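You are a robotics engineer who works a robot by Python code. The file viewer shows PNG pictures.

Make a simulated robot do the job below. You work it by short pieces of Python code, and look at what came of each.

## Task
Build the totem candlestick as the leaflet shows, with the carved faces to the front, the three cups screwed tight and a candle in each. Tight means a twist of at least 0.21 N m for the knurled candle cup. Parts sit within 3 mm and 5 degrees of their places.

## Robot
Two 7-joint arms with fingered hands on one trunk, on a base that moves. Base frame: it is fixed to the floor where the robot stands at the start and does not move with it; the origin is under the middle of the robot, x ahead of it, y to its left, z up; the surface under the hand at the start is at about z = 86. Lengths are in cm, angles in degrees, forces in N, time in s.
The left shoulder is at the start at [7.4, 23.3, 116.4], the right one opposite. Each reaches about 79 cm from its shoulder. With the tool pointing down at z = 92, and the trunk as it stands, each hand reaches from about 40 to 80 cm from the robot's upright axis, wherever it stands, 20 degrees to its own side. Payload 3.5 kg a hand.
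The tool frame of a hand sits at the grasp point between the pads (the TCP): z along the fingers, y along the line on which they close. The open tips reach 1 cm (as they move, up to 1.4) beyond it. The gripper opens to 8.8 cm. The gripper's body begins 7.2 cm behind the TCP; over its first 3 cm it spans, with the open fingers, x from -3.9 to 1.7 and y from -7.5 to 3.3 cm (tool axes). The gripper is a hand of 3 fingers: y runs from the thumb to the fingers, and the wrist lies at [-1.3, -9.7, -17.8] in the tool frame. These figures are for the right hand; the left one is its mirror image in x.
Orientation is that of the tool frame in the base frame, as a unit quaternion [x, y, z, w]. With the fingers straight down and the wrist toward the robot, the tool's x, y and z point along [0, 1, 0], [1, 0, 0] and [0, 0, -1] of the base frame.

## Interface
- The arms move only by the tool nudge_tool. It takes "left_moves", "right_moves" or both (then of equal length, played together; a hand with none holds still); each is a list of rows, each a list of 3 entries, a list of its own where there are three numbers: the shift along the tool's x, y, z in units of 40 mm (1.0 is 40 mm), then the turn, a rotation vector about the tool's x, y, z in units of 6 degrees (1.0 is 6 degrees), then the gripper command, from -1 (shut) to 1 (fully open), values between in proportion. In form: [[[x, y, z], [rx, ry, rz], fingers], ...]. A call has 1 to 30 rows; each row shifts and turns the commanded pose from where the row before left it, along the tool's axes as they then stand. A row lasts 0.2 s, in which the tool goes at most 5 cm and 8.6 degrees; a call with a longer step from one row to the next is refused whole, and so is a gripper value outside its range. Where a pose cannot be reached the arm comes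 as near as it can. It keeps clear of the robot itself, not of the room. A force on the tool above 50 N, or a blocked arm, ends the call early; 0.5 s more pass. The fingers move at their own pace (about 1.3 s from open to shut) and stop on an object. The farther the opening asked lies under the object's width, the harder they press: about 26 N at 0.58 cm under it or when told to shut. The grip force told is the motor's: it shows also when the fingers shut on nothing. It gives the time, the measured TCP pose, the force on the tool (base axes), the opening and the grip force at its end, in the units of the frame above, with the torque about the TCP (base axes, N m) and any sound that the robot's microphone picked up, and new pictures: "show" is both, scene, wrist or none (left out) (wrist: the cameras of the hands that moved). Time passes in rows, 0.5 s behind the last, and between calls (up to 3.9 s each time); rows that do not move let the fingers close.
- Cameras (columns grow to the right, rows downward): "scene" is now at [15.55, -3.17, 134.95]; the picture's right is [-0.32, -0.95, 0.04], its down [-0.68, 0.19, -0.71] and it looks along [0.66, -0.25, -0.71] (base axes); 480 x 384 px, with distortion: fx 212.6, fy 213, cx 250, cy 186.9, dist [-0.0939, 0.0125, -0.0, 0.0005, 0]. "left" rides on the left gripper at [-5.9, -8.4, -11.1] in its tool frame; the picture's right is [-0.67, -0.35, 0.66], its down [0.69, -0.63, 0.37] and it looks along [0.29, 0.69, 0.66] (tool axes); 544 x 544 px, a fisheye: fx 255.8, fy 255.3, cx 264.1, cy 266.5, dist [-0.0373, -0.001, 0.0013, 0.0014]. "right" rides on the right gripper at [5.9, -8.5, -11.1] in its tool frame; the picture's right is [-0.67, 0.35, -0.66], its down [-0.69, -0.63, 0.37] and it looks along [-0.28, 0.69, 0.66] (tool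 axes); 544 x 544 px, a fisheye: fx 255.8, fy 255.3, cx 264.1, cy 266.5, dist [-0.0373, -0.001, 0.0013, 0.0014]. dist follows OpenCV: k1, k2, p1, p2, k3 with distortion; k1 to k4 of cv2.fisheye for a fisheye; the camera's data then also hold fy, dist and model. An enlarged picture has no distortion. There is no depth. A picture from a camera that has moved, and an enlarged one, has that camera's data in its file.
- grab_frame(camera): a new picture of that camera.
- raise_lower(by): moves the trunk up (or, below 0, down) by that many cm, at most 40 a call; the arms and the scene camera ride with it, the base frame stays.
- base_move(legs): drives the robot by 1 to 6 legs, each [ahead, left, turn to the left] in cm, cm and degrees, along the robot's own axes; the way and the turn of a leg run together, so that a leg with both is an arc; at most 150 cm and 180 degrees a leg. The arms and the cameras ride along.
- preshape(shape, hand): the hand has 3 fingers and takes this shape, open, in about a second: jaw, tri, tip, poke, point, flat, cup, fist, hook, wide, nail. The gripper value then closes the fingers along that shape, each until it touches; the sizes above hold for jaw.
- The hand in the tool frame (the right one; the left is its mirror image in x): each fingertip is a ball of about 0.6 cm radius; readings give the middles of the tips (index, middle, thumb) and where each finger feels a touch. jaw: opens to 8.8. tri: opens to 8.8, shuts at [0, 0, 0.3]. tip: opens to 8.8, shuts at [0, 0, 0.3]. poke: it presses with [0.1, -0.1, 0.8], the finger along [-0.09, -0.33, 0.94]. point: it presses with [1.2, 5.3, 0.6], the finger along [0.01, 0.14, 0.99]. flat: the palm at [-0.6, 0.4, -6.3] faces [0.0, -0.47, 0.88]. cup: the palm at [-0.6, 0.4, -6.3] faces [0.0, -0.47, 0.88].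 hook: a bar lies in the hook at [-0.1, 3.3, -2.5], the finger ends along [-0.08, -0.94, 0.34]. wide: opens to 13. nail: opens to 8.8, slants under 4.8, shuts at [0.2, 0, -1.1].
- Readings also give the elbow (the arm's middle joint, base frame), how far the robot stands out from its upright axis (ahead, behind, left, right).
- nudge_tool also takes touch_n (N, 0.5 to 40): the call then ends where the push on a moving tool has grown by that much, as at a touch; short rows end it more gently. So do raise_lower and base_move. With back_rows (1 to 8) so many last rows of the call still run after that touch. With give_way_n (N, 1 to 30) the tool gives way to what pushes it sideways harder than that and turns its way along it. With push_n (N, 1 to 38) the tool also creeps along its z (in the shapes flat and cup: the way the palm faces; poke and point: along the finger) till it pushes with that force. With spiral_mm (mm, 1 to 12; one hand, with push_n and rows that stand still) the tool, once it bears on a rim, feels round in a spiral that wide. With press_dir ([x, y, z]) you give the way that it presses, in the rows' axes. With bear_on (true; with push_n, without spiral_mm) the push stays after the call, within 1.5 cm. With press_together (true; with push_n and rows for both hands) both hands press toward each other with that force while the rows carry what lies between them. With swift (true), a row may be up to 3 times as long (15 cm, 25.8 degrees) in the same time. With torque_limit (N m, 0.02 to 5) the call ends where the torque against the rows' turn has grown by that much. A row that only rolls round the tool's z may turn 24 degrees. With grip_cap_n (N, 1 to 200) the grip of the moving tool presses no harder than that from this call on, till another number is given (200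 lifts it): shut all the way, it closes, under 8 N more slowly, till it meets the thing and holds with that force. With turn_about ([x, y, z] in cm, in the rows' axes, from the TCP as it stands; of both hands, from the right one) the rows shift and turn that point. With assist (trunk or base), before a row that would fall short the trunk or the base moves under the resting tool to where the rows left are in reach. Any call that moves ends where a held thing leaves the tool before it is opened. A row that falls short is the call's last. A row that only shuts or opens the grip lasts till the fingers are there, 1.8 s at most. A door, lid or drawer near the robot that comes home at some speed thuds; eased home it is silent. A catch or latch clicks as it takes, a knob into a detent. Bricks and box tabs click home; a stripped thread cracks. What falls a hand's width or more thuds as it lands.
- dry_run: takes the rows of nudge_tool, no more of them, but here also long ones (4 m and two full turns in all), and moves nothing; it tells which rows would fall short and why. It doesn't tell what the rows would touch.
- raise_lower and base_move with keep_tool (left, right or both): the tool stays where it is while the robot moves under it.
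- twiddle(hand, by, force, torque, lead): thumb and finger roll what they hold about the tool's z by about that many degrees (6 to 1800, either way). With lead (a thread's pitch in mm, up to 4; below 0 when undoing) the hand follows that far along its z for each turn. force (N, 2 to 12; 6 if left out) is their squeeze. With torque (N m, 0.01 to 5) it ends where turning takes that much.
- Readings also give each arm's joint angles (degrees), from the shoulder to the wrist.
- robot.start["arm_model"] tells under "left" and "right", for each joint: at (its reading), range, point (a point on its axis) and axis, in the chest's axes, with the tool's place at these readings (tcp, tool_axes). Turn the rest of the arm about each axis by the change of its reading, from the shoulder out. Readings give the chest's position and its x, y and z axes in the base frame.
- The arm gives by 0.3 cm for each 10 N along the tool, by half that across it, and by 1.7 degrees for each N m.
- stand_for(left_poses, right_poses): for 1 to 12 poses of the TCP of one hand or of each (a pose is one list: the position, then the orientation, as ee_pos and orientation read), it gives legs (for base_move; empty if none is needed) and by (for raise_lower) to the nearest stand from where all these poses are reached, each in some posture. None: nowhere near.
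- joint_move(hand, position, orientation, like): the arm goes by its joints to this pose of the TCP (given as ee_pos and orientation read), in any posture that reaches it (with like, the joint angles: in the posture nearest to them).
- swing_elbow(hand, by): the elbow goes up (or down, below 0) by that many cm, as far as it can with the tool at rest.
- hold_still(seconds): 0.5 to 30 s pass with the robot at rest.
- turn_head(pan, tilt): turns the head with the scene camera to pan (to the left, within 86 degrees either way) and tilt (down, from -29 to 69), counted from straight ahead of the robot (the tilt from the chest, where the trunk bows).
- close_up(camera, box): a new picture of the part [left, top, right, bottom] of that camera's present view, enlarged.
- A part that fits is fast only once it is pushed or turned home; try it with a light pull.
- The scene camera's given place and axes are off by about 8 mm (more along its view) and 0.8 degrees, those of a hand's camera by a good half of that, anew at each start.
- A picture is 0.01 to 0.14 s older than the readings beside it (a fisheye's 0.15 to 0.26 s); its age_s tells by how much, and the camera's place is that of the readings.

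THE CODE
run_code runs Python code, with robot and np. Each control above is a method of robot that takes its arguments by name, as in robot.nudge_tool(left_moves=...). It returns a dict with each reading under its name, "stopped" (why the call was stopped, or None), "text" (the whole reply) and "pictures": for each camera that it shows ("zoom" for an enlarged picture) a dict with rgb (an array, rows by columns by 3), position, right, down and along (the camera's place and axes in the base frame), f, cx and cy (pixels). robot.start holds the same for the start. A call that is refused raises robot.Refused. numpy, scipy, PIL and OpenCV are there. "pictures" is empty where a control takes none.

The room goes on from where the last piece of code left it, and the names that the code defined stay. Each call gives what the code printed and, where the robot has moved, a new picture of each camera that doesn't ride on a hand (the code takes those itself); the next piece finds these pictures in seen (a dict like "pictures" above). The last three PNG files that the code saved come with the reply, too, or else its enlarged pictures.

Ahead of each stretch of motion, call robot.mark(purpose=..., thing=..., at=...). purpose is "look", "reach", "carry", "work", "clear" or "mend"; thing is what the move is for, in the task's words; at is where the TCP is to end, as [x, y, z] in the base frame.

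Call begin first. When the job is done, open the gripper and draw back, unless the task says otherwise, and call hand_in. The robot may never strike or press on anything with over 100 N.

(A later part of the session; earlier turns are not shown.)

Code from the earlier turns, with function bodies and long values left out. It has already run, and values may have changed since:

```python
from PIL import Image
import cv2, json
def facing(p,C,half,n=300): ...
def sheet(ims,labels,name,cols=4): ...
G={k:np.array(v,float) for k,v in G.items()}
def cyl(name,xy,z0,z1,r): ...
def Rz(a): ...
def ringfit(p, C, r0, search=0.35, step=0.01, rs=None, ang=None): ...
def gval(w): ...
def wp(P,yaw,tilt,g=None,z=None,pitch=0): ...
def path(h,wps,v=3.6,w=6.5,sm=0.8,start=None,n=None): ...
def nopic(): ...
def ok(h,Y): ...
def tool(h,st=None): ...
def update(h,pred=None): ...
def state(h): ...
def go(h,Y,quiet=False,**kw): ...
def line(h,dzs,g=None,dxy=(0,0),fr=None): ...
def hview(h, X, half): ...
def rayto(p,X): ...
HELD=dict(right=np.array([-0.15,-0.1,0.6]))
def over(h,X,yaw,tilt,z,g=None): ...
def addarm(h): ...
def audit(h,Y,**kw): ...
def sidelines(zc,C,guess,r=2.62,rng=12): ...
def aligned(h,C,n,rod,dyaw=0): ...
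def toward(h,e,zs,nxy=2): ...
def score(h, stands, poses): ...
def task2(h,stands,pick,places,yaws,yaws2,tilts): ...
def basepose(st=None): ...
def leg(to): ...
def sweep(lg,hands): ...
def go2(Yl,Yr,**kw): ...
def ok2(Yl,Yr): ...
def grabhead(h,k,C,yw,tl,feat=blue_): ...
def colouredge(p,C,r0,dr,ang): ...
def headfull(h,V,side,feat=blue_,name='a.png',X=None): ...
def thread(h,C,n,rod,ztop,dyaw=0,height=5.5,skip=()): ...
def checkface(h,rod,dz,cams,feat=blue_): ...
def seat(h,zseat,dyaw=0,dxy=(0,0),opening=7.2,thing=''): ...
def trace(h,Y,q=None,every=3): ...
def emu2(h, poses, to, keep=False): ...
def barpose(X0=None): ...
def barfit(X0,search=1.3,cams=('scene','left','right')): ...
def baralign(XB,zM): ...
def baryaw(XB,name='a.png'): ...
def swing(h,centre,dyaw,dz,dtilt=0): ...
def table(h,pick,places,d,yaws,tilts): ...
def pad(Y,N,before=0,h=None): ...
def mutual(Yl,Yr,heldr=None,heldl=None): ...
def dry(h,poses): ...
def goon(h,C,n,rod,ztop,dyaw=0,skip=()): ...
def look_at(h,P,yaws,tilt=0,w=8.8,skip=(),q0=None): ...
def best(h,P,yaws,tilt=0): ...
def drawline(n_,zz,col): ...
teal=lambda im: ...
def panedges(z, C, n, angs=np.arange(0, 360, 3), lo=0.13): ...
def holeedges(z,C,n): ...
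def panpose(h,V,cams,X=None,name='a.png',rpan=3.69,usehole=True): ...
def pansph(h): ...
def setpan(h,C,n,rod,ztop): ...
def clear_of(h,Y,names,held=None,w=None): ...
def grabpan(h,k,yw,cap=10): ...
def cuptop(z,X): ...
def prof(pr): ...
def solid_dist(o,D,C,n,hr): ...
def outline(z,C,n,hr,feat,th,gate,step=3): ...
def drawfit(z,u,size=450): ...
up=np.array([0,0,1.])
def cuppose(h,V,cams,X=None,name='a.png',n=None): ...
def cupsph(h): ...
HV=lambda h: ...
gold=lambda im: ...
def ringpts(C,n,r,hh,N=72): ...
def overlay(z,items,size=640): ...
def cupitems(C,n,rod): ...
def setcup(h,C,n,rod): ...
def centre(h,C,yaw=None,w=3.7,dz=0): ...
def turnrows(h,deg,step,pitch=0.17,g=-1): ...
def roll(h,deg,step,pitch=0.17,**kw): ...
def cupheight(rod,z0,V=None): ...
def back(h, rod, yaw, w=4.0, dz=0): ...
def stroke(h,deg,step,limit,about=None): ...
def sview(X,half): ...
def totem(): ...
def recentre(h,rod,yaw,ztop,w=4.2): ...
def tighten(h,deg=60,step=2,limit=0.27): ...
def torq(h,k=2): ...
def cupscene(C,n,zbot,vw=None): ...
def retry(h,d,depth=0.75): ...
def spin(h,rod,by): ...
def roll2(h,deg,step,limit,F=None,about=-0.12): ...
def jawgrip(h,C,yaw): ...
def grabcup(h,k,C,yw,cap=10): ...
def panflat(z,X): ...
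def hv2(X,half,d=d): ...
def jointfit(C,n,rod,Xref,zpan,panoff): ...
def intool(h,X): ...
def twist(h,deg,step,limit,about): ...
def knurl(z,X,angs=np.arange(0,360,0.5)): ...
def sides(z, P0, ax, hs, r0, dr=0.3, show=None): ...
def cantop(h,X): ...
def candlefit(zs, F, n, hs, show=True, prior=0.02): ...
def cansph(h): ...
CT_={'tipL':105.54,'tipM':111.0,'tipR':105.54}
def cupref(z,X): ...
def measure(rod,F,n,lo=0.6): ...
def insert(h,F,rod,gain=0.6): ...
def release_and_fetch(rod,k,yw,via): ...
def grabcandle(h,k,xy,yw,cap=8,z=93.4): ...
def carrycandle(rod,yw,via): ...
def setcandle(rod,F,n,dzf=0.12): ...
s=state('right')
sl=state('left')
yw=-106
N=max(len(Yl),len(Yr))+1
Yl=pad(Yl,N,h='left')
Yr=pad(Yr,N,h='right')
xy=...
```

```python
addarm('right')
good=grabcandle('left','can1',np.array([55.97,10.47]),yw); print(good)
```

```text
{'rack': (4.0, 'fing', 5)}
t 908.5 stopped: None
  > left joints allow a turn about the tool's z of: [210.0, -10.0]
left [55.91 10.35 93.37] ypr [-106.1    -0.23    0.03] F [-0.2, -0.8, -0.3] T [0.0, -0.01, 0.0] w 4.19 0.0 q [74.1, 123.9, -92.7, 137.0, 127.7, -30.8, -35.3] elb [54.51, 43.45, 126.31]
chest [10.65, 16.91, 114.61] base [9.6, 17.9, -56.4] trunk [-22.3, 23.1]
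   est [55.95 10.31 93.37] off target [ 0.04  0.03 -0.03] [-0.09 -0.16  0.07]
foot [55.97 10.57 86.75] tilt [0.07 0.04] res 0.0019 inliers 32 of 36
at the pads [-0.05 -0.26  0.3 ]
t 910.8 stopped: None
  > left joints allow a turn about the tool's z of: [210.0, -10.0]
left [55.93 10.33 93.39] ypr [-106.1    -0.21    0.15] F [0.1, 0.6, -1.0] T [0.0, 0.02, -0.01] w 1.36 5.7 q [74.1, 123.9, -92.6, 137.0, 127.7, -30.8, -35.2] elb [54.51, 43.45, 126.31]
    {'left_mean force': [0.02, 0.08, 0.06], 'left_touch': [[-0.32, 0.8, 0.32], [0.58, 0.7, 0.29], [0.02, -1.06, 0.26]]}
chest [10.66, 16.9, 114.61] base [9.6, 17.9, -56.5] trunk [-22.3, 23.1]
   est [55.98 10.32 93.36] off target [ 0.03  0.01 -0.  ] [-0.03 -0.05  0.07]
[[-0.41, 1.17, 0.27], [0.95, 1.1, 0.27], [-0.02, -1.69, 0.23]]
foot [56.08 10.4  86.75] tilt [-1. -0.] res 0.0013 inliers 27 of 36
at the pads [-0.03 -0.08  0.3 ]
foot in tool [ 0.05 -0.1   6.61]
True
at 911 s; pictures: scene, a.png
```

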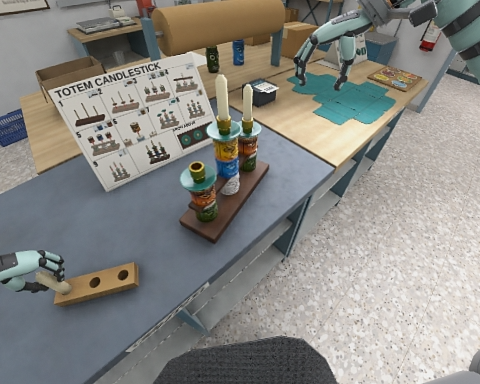

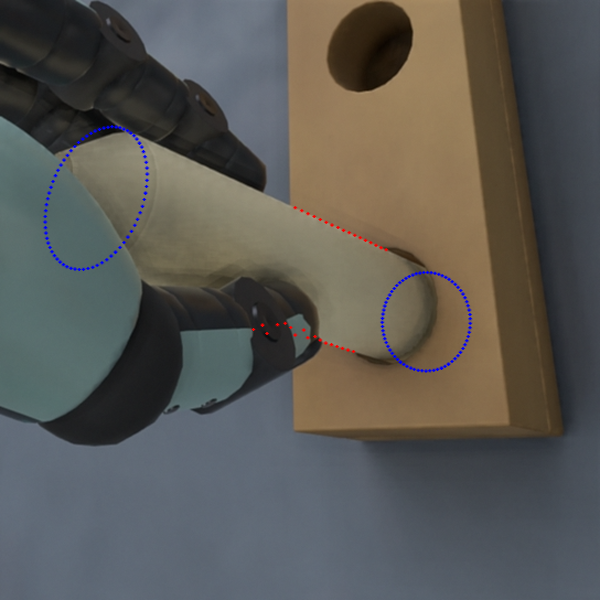

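```python
def measure3(rod,F,n,lo=0.6):
    X=np.r_[G[rod][:2],CT_[rod]]; zh=hview('left',X+[0,0,1.5],4.5); Cc,u,lat=cupref(zh,X); zh['position']=zh['position']+X-Cc-u*lat*0.7
    zs=[zh]; hs=[np.arange(lo,4.2,0.2)]
    for nm,z in (('scene',sview(F+[0,0,2.0],6.5)),('right',hview('right',F+[0,0,2.0],6.5))):
        o,u2=sides(z,X-[0,0,3.71],up,np.arange(1.9,3.3,0.2),1.4,0.35); l2=float(np.median(o[:,1])); print('  ',nm,'cup side check',round(l2,3),np.median(o[:,2]).round(3))
        if abs(np.median(o[:,2])-1.41)<0.05: z['position']=z['position']-u2*l2; zs.append(z); hs.append(np.arange(lo,5.6,0.25))
    F,n=candlefit(zs,F,n,hs); print('foot off',F[:2]-X[:2],'above rim',round(F[2]-X[2],2)); return F,n
s=state('left'); yw=-115; rod='tipL'; e=over('left',G[rod],yw,0,z=CT_[rod]+1.1+HELD['left'][2])
Y=path('left',[wp(s[:2],s[3],0,z=97),wp(s[:2]+[-0.6,-1],s[3],0,z=100),wp([46,-7],-111,0,z=113),wp(np.array(e[:2])+[0.5,0.7],yw,0,z=e[2]+1.8),e],v=[1.3,2.4,3.6,2.8,1.4]); Y=np.r_[Y,Y[-1:]]
audit('left',Y,held=cansph('left'),w=2.4,dry=False); m=clear_of('left',Y,('panM','cupM','candM','candR','right arm','leaflet'),held=cansph('left'),w=2.4)
robot.mark(purpose='carry',thing='candle',at=[float(e[0]),float(e[1]),float(e[2]-3.2)])
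if m>2 and ok('left',Y):
    r=go('left',Y); print(r['left_fingertips']); update('right'); P,R=tool('left'); F,n=measure3(rod,P+R@HELD['left'],up)
```

```text
left 20 rows; end q [103.  59. -64. 107. 121. -77.  38.] e 0.0 elbow [ 60.  13. 125.] [(-1.6, 'held', 'rack', 0), (0.9, 'held', 'cupL', 18), (3.6, 'held', 'panL', 18), (3.6, 'held', 'rodL', 18), (4.3, 'fing', 'rack', 0), (4.6, 'fing', 'candM', 18)]
{'leaflet': (26.9, 'fing', 0), 'panM': (5.2, 'held', 18), 'cupM': (6.0, 'fing', 18), 'candM': (4.6, 'fing', 18), 'candR': (14.7, 'fing', 18), 'right arm': (16.1, 'fing', 18)}
t 915.6 stopped: None
  > left joints allow a turn about the tool's z of: [60.0, -130.0]
left [ 39.02 -18.85 113.34] ypr [-114.82    0.02    0.11] F [0.3, 0.7, -0.1] T [-0.01, 0.01, -0.01] w 1.39 7.5 q [105.9, 61.0, -66.4, 107.4, 122.4, -75.0, 36.8] elb [59.44, 13.09, 125.54]
    {'left_touch': [[-0.44, 0.88, 0.3], [0.61, 0.78, 0.29], [0.03, -1.08, 0.19]]}
chest [10.54, 16.64, 114.59] base [9.6, 17.9, -56.5] trunk [-22.3, 23.1]
   est [ 38.99 -18.87 113.33] off target [ 0.06 -0.07  0.07] [0.03 0.02 0.05]
[[-0.41, 1.17, 0.27], [0.95, 1.1, 0.27], [-0.09, -1.59, 0.15]]
   cup seen at [ 0.11 -0.08  0.1 ] 93 side check -0.002 1.349
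   scene cup side check -0.022 1.463
   right cup side check -0.001 1.453
foot [ 38.99 -18.65 106.71] tilt [-0.44 -1.75] res 0.0039 inliers 75 of 78
foot off [-0.04  0.08] above rim 1.17
at 916 s; pictures: scene, a.png
```

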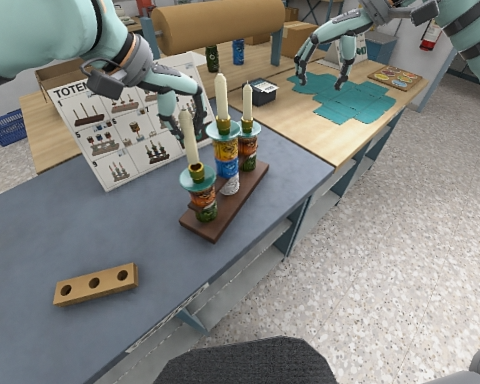

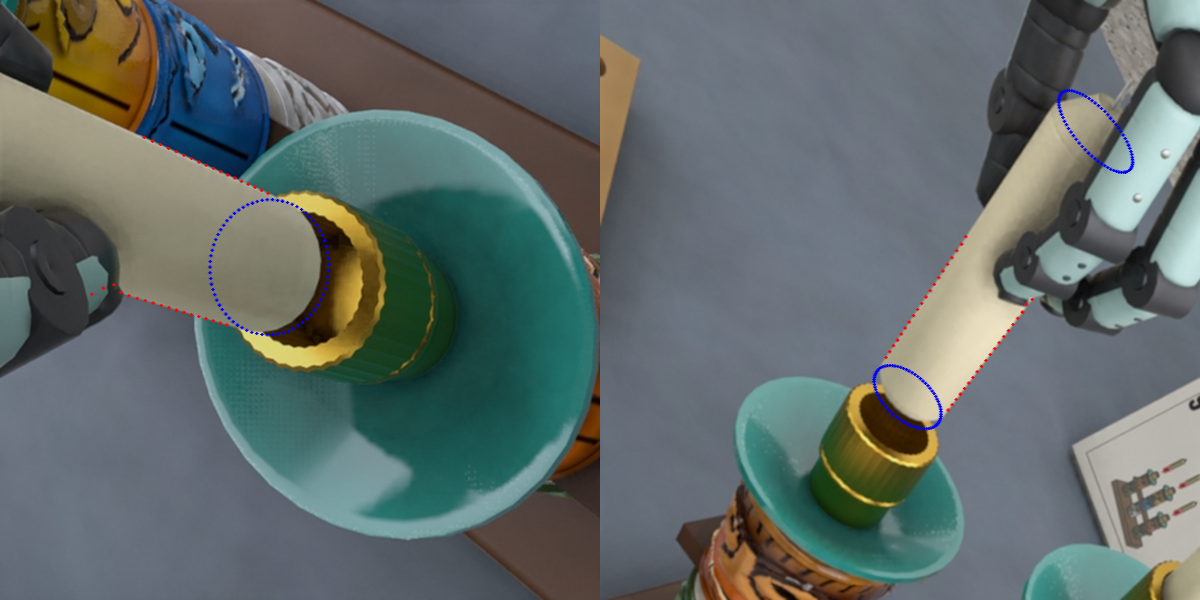

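```python
F=F+[0,0,0.03]; P,R=tool('left'); HELD['left']=R.T@(F-P)
e=aligned('left',F,n,G[rod]); d=F[2]-CT_[rod]-0.4
Y=toward('left',e,e[2]-d*np.array([0.3,0.65,1,1,1]),nxy=3); depth=None
if ok('left',Y):
    r=go('left',Y); update('right'); P,R=tool('left'); F,n=measure3(rod,P+R@HELD['left'],up,lo=0.7)
    if np.linalg.norm(F[:2]-G[rod][:2])<0.22 and n[2]>0.9993:
        depth=insert('left',F,rod); X=np.r_[G[rod][:2],CT_[rod]]
        Image.fromarray(np.hstack([cv2.resize(hview('left',X+[0,0,1],4)['rgb'],(600,600)),facing(sview(X+[0,0,3],7),X+[0,0,3],7,600)[0]])).save('b.png')
```

```text
t 916.7 stopped: None
  > left joints allow a turn about the tool's z of: [70.0, -130.0]
left [ 39.08 -18.85 112.73] ypr [-115.07    0.01   -1.53] F [-0.1, 0.3, 0.1] T [0.01, -0.03, 0.02] w 1.36 8.4 q [102.7, 61.9, -66.2, 109.9, 118.4, -71.3, 36.5] elb [60.22, 13.52, 125.69]
    {'left_mean force': [-0.09, 0.61, -0.42], 'left_touch': [[-0.3, 0.86, 0.36], [0.68, 0.68, 0.32], [-0.09, -1.11, 0.21]]}
chest [10.49, 16.82, 115.23] base [9.6, 17.9, -56.5] trunk [-22.3, 23.1]
   est [ 39.07 -18.79 112.63] off target [-0.01 -0.04  0.1 ] [-0.05  0.21  0.07]
   cup seen at [ 0.02 -0.33  0.1 ] 106 side check -0.005 1.362
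   scene cup side check -0.008 1.463
   right cup side check 0.068 1.458
foot [ 39.12 -18.58 106.04] tilt [-0.04 -0.31] res 0.0066 inliers 71 of 78
foot off [0.1  0.15] above rim 0.5
t 919.4 stopped: stopped in row 11 (left hand): the force on the tool changed by as much as was asked; the commanded pose now lies on the row's line, as far along as the tool got
  > left joints allow a turn about the tool's z of: [70.0, -130.0]
  > stopped in row 11 (left hand): the force on the tool changed by as much as was asked; the commanded pose now lies on the row's line, as far along as the tool got
left [ 38.87 -18.84 110.07] ypr [-115.07    0.01   -1.53] F [0.6, 1.4, 0.9] T [-0.03, -0.02, 0.04] w 1.37 8.0 q [100.0, 61.4, -67.1, 111.6, 114.0, -68.9, 37.1] elb [60.58, 13.7, 124.18]
    {'left_touch': [[-0.29, 0.78, 0.28], [0.72, 0.71, 0.25], [0.04, -1.1, 0.19]]}
chest [10.46, 16.86, 115.23] base [9.6, 17.9, -56.5] trunk [-22.9, 22.5]
   est [ 38.9  -18.81 110.11] off target [-0.11  0.08  0.64] [-0.02  0.06  0.03]
depth 2.01
at 919 s; pictures: scene, a.png, b.png
```

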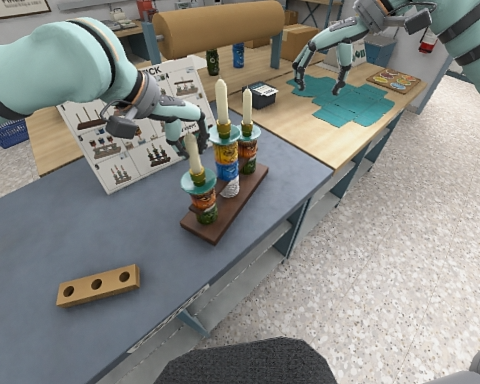

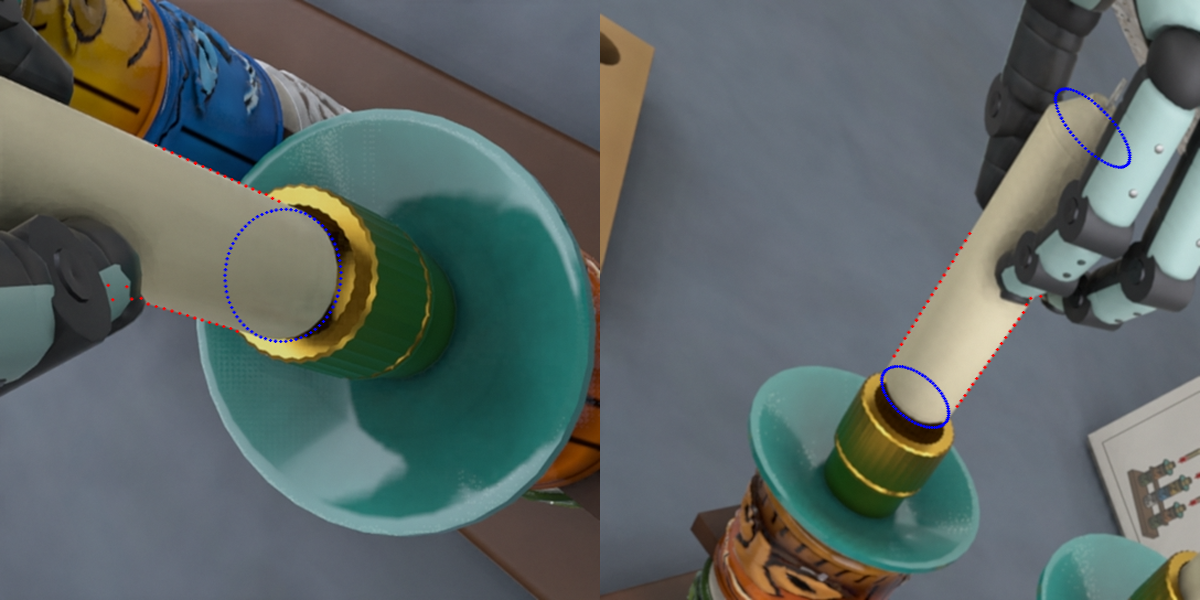

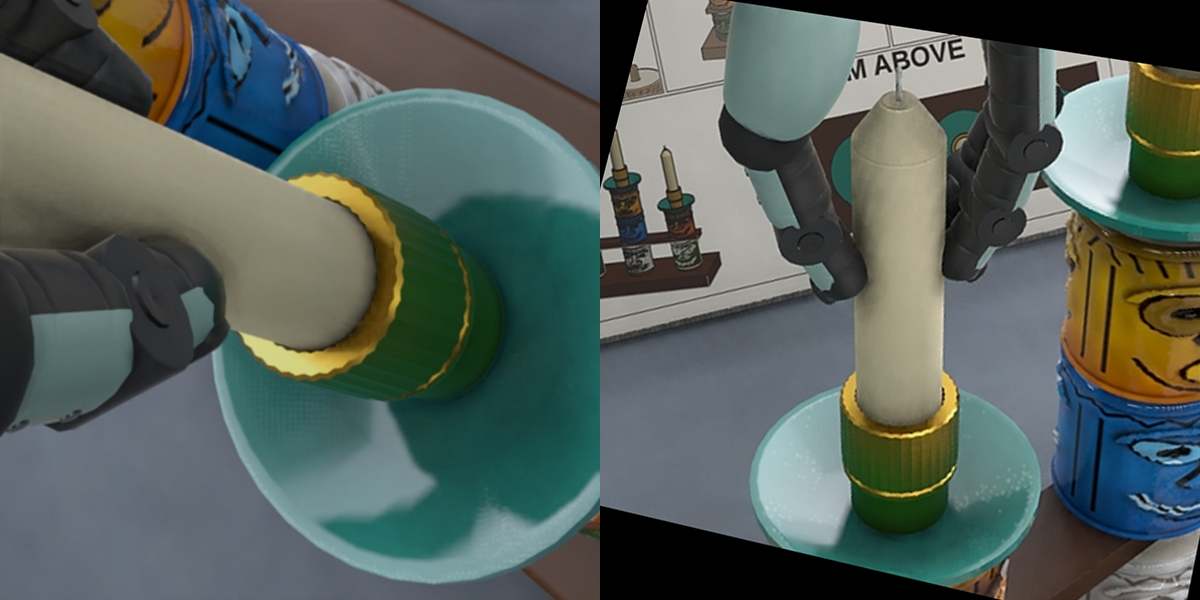

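```python
robot.mark(purpose='clear',thing='candle',at=[55,-1,116])
r=go('left',line('left',[0],g=gval(4.8))); cyl('candL',G['tipL'],105.5,115.1,1.1)
s=state('left')
Y=path('left',[wp(G['tipL'][:2],s[3],0,z=117.4),wp([45,-11],s[3]+2,0,z=118),wp([55,-1],-110,0,gval(7),z=116)],v=[2.4,3.2,3.4]); Y=np.r_[Y,Y[-1:]]
audit('left',Y,dry=False); m=clear_of('left',Y,('candM','candR','cupM','panM','leaflet','right arm'))
if m>2 and ok('left',Y):
    r=go('left',Y); update('right')
    Xc=np.r_[G['tipM'][:2],103]
    Image.fromarray(np.hstack([facing(sview(Xc,21),Xc,20,700)[0],facing(hview('right',Xc,21),Xc,20,700)[0]])).save('a.png')
```

```text
t 921.0 stopped: None
  > left joints allow a turn about the tool's z of: [70.0, -130.0]
left [ 38.84 -18.82 110.02] ypr [-115.07    0.01   -1.53] F [0.0, -0.3, -0.3] T [0.01, -0.03, -0.01] w 4.82 0.1 q [99.9, 61.4, -67.1, 111.7, 113.9, -68.8, 37.1] elb [60.58, 13.7, 124.18]
    {'left_mean force': [0.11, -0.09, 0.57]}
chest [10.45, 16.87, 115.24] base [9.6, 17.9, -56.5] trunk [-22.9, 22.5]
   est [ 38.88 -18.8  110.08] off target [-0.02  0.01 -0.03] [ 0.  0. -0.]
left 14 rows; end q [ 92. 104. -59. 117. 148. -79.   8.] e 0.0 elbow [ 60.  35. 126.] [(0.6, 'body', 'candL', 0), (1.1, 'fing', 'candL', 0), (3.1, 'fing', 'panM', 0), (4.3, 'fing', 'candM', 0), (4.4, 'fing', 'cupL', 0), (4.4, 'fing', 'cupM', 0)]
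{'panM': (3.1, 'fing', 0), 'candM': (4.3, 'fing', 0), 'cupM': (4.4, 'fing', 0), 'candR': (14.3, 'fing', 0), 'right arm': (16.3, 'fing', 2), 'leaflet': (30.1, 'fing', 12)}
t 924.6 stopped: None
  > left joints allow a turn about the tool's z of: [20.0, -110.0]
left [ 55.08  -0.83 116.26] ypr [-110.17   -0.17   -0.32] F [-0.5, 0.2, 0.1] T [0.03, 0.01, 0.02] w 7.17 0.0 q [90.6, 104.4, -56.6, 117.1, 148.3, -79.2, 7.6] elb [59.83, 35.67, 126.05]
chest [10.5, 16.98, 115.25] base [9.6, 17.9, -56.4] trunk [-22.9, 22.5]
   est [ 55.07  -0.94 116.12] off target [0.07 0.06 0.12] [-0.15 -0.13 -0.23]
at 925 s; pictures: scene, a.png
```

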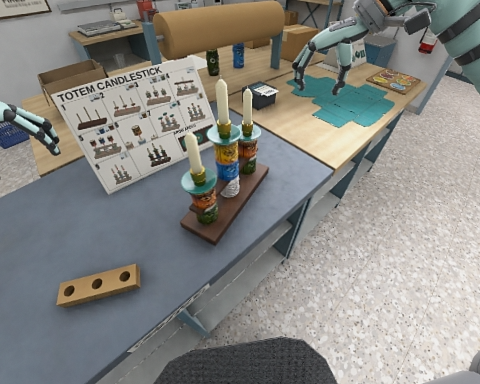

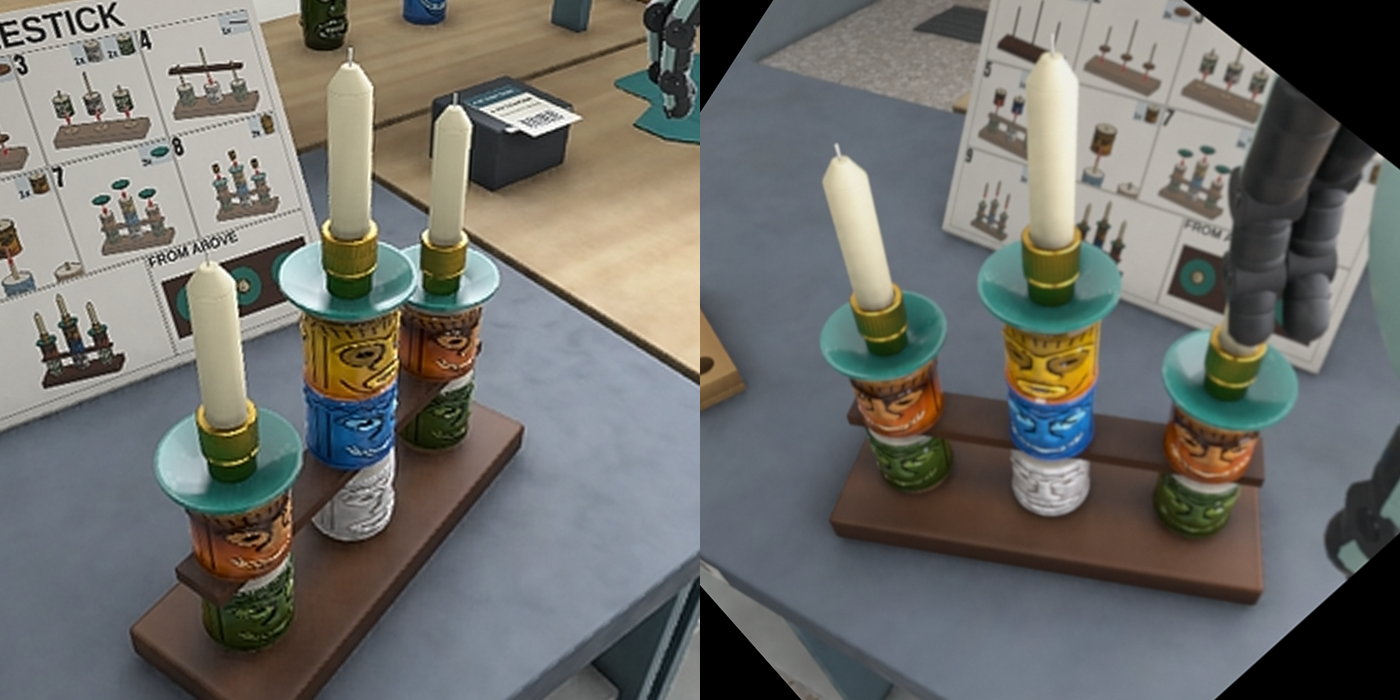

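```python
row=G['tipL'][:2]-G['tipR'][:2]; az=np.degrees(np.arctan2(row[1],row[0])); print('row heading',az)
heads=[('greenL','tipL',94.7),('redL','tipL',101.35),('white','tipM',94.7),('blue','tipM',101.35),('yellow','tipM',106.82),('greenR','tipR',94.7),('redR','tipR',101.35)]
ims=[]
for nm,rod,zt in heads:
    X=np.r_[G[rod][:2],zt]; z=sview(X-[0,0,2.7],4.5)
    o,u=sides(z,X-[0,0,5.5],up,np.array([0.25,0.3,0.35]),2.7,0.25)
    print(nm,'line err scene',np.round(sidelines(z,X,az),1)-[az,0,0],'lateral',o[:,1].round(2))
    im=facing(z,X-[0,0,2.9],3.8,330); ims.append(im[0])
sheet(ims,[h[0] for h in heads],'a.png',4)
for rod in ('tipL','tipM','tipR'):
    X=np.r_[G[rod][:2],CT_[rod]]; zs=[]; 
    for nm,z in (('scene',sview(X+[0,0,3],7)),('left',hview('left',X+[0,0,3],7))):
        o,u2=sides(z,X-[0,0,3.71],up,np.arange(1.9,3.3,0.2),1.4,0.4); z['position']=z['position']-u2*float(np.median(o[:,1])); zs.append(z)
    F,n=candlefit(zs,X-[0,0,2.05],up,[np.arange(3.4,9,0.3)]*2,show=False)
    T=F+n*10.55; z=sview(T,2); c=ringfit(z,T,0.38,0.6); o_,d_=rayto(z,c[0]); t=((T-o_)[:2]@d_[:2])/(d_[:2]@d_[:2]); print(rod,'foot off',F[:2]-X[:2],'top above the rim',round((o_+t*d_)[2]-X[2],2),c[1:])
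```

```text
row heading 85.38704457931254
greenL line err scene [-3.89  9.8  -1.  ] lateral [-0.17 -0.16 -0.16]
redL line err scene [ 0.71  8.5  -0.7 ] lateral [0.06 0.06 0.06]
white line err scene [ 2.81  9.   -0.5 ] lateral [0.16 0.17 0.19]
blue line err scene [-0.09  9.   -1.3 ] lateral [0.04 0.04 0.04]
yellow line err scene [-2.49  9.   -1.6 ] lateral [0.09 0.05 0.06]
greenR line err scene [-0.99 10.5  -0.7 ] lateral [0.11 0.11 0.1 ]
redR line err scene [-1.89  9.   -1.4 ] lateral [ 0.05 -0.08  0.01]
foot [ 38.99 -18.69 103.49] tilt [ 0.06 -0.09] res 0.0042 inliers 74 of 78
tipL foot off [-0.03  0.04] top above the rim 8.51 (np.float64(0.37304929386284685), np.float64(2.5240950099999098))
foot [ 38.23 -28.73 108.95] tilt [-0.   -0.09] res 0.0041 inliers 78 of 78
tipM foot off [-0.02 -0.01] top above the rim 8.51 (np.float64(0.3751259054345526), np.float64(3.2404872570881746))
foot [ 37.35 -38.51 103.49] tilt [0.02 0.14] res 0.0058 inliers 74 of 78
tipR foot off [-0.07  0.14] top above the rim 8.61 (np.float64(0.38162894575302553), np.float64(3.822419153934741))
at 925 s; pictures: a.png
```

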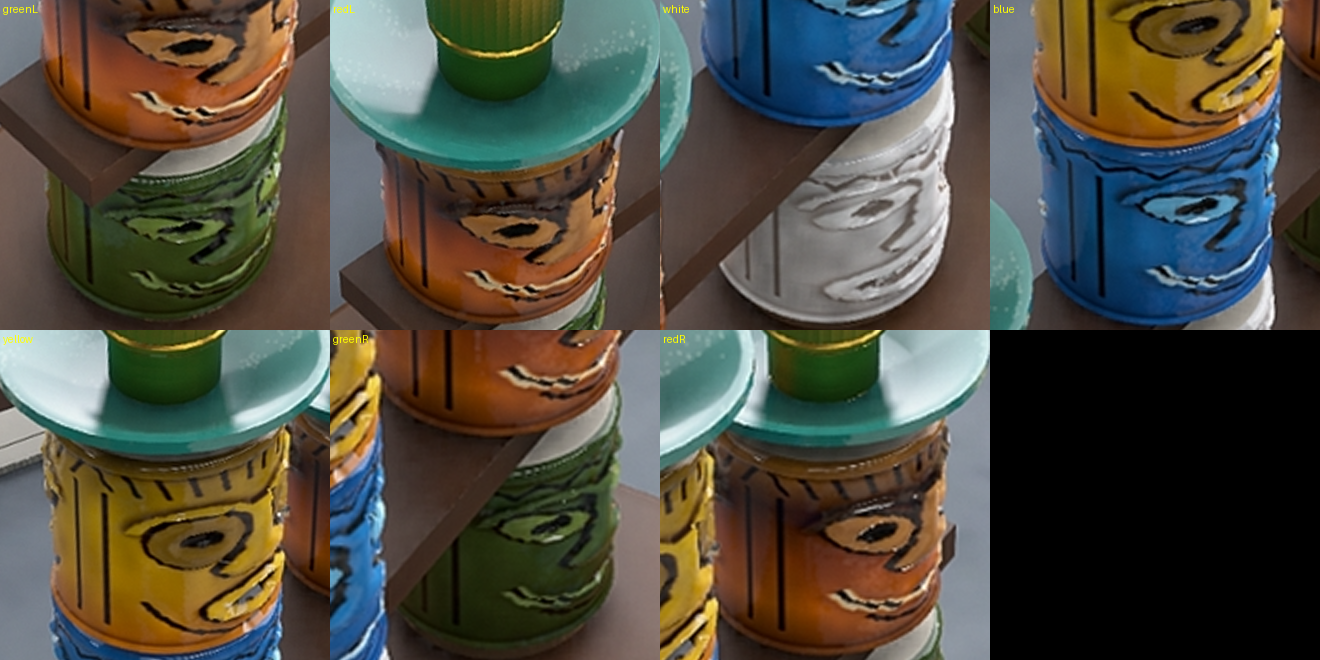

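```python
from PIL import Image
r=robot.grab_frame(camera="scene")
p=r["pictures"]["scene"]
Image.fromarray(p["rgb"]).resize((960,768),Image.LANCZOS).save("final_scene.png")
r2=robot.grab_frame(camera="right")
q=r2["pictures"]["right"]
Image.fromarray(q["rgb"]).resize((1088,1088),Image.LANCZOS).save("final_right.png")
r3=robot.grab_frame(camera="left")
q3=r3["pictures"]["left"]
Image.fromarray(q3["rgb"]).resize((1088,1088),Image.LANCZOS).save("final_left.png")
print(r["text"][:1500])
```

```text
taken
at 925 s; pictures: final_scene.png, final_right.png, final_left.png
```

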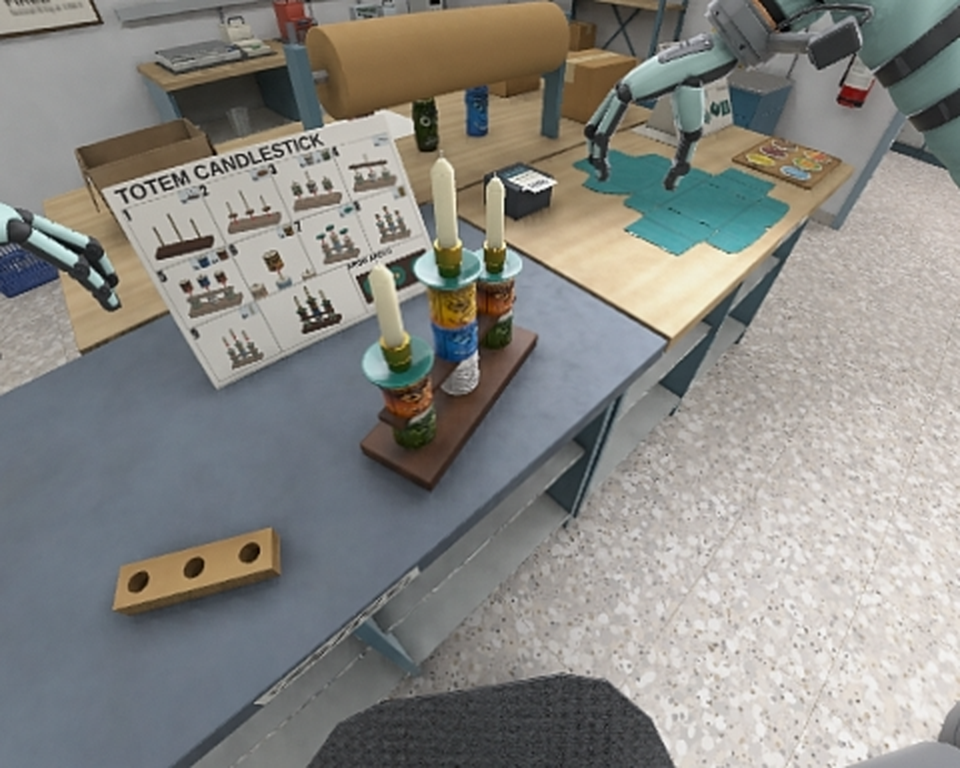

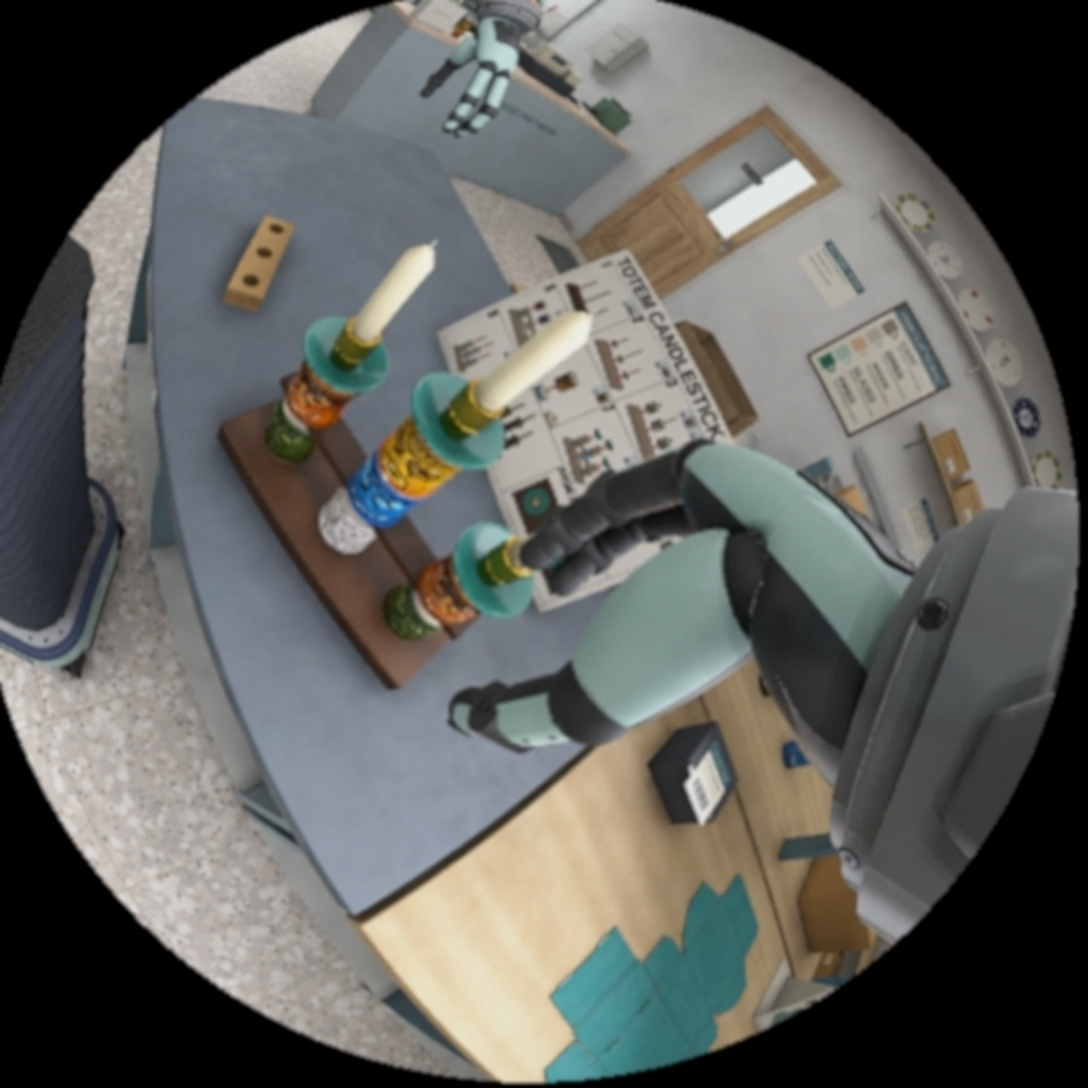

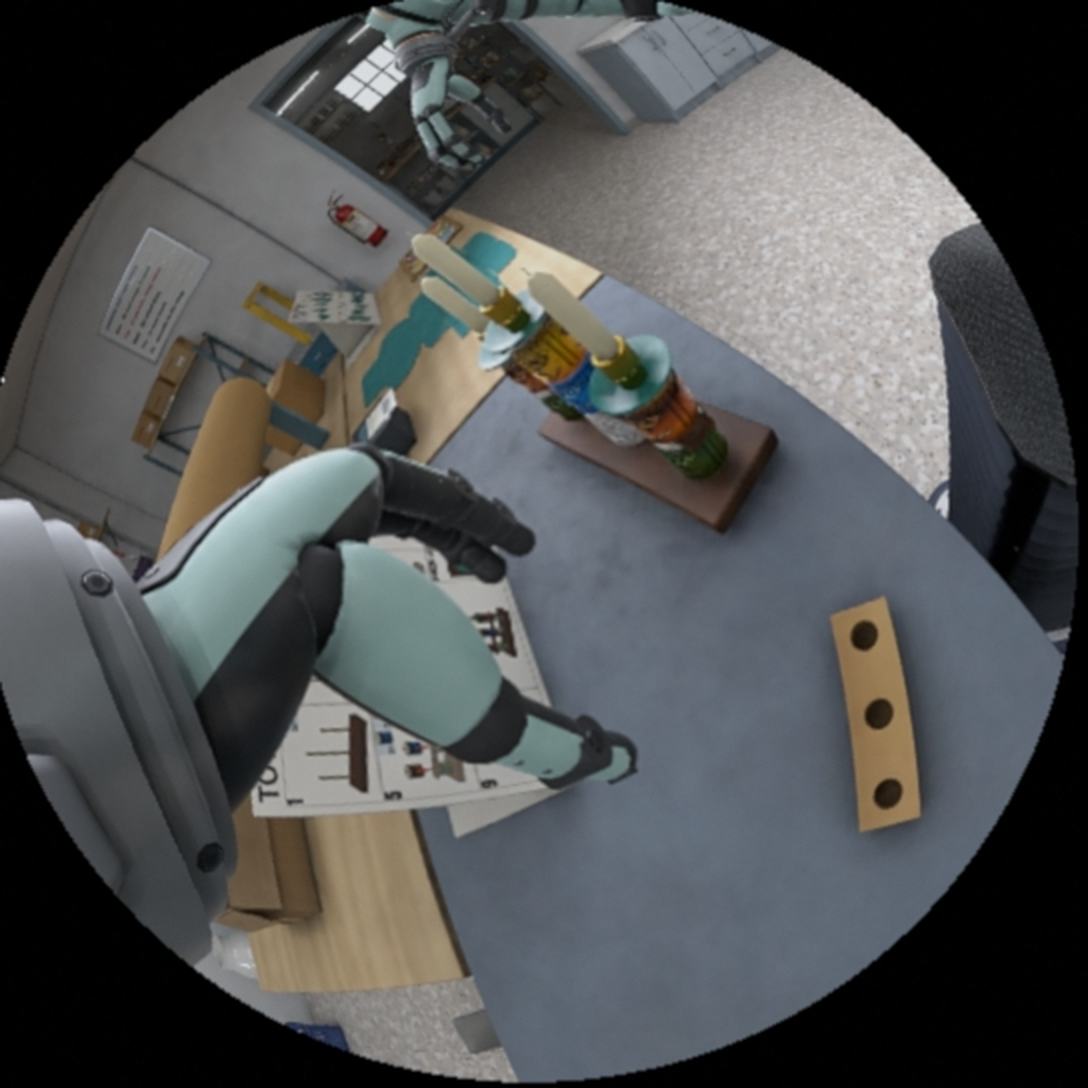

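Request:
hand_in()

```text
Handed in.
```

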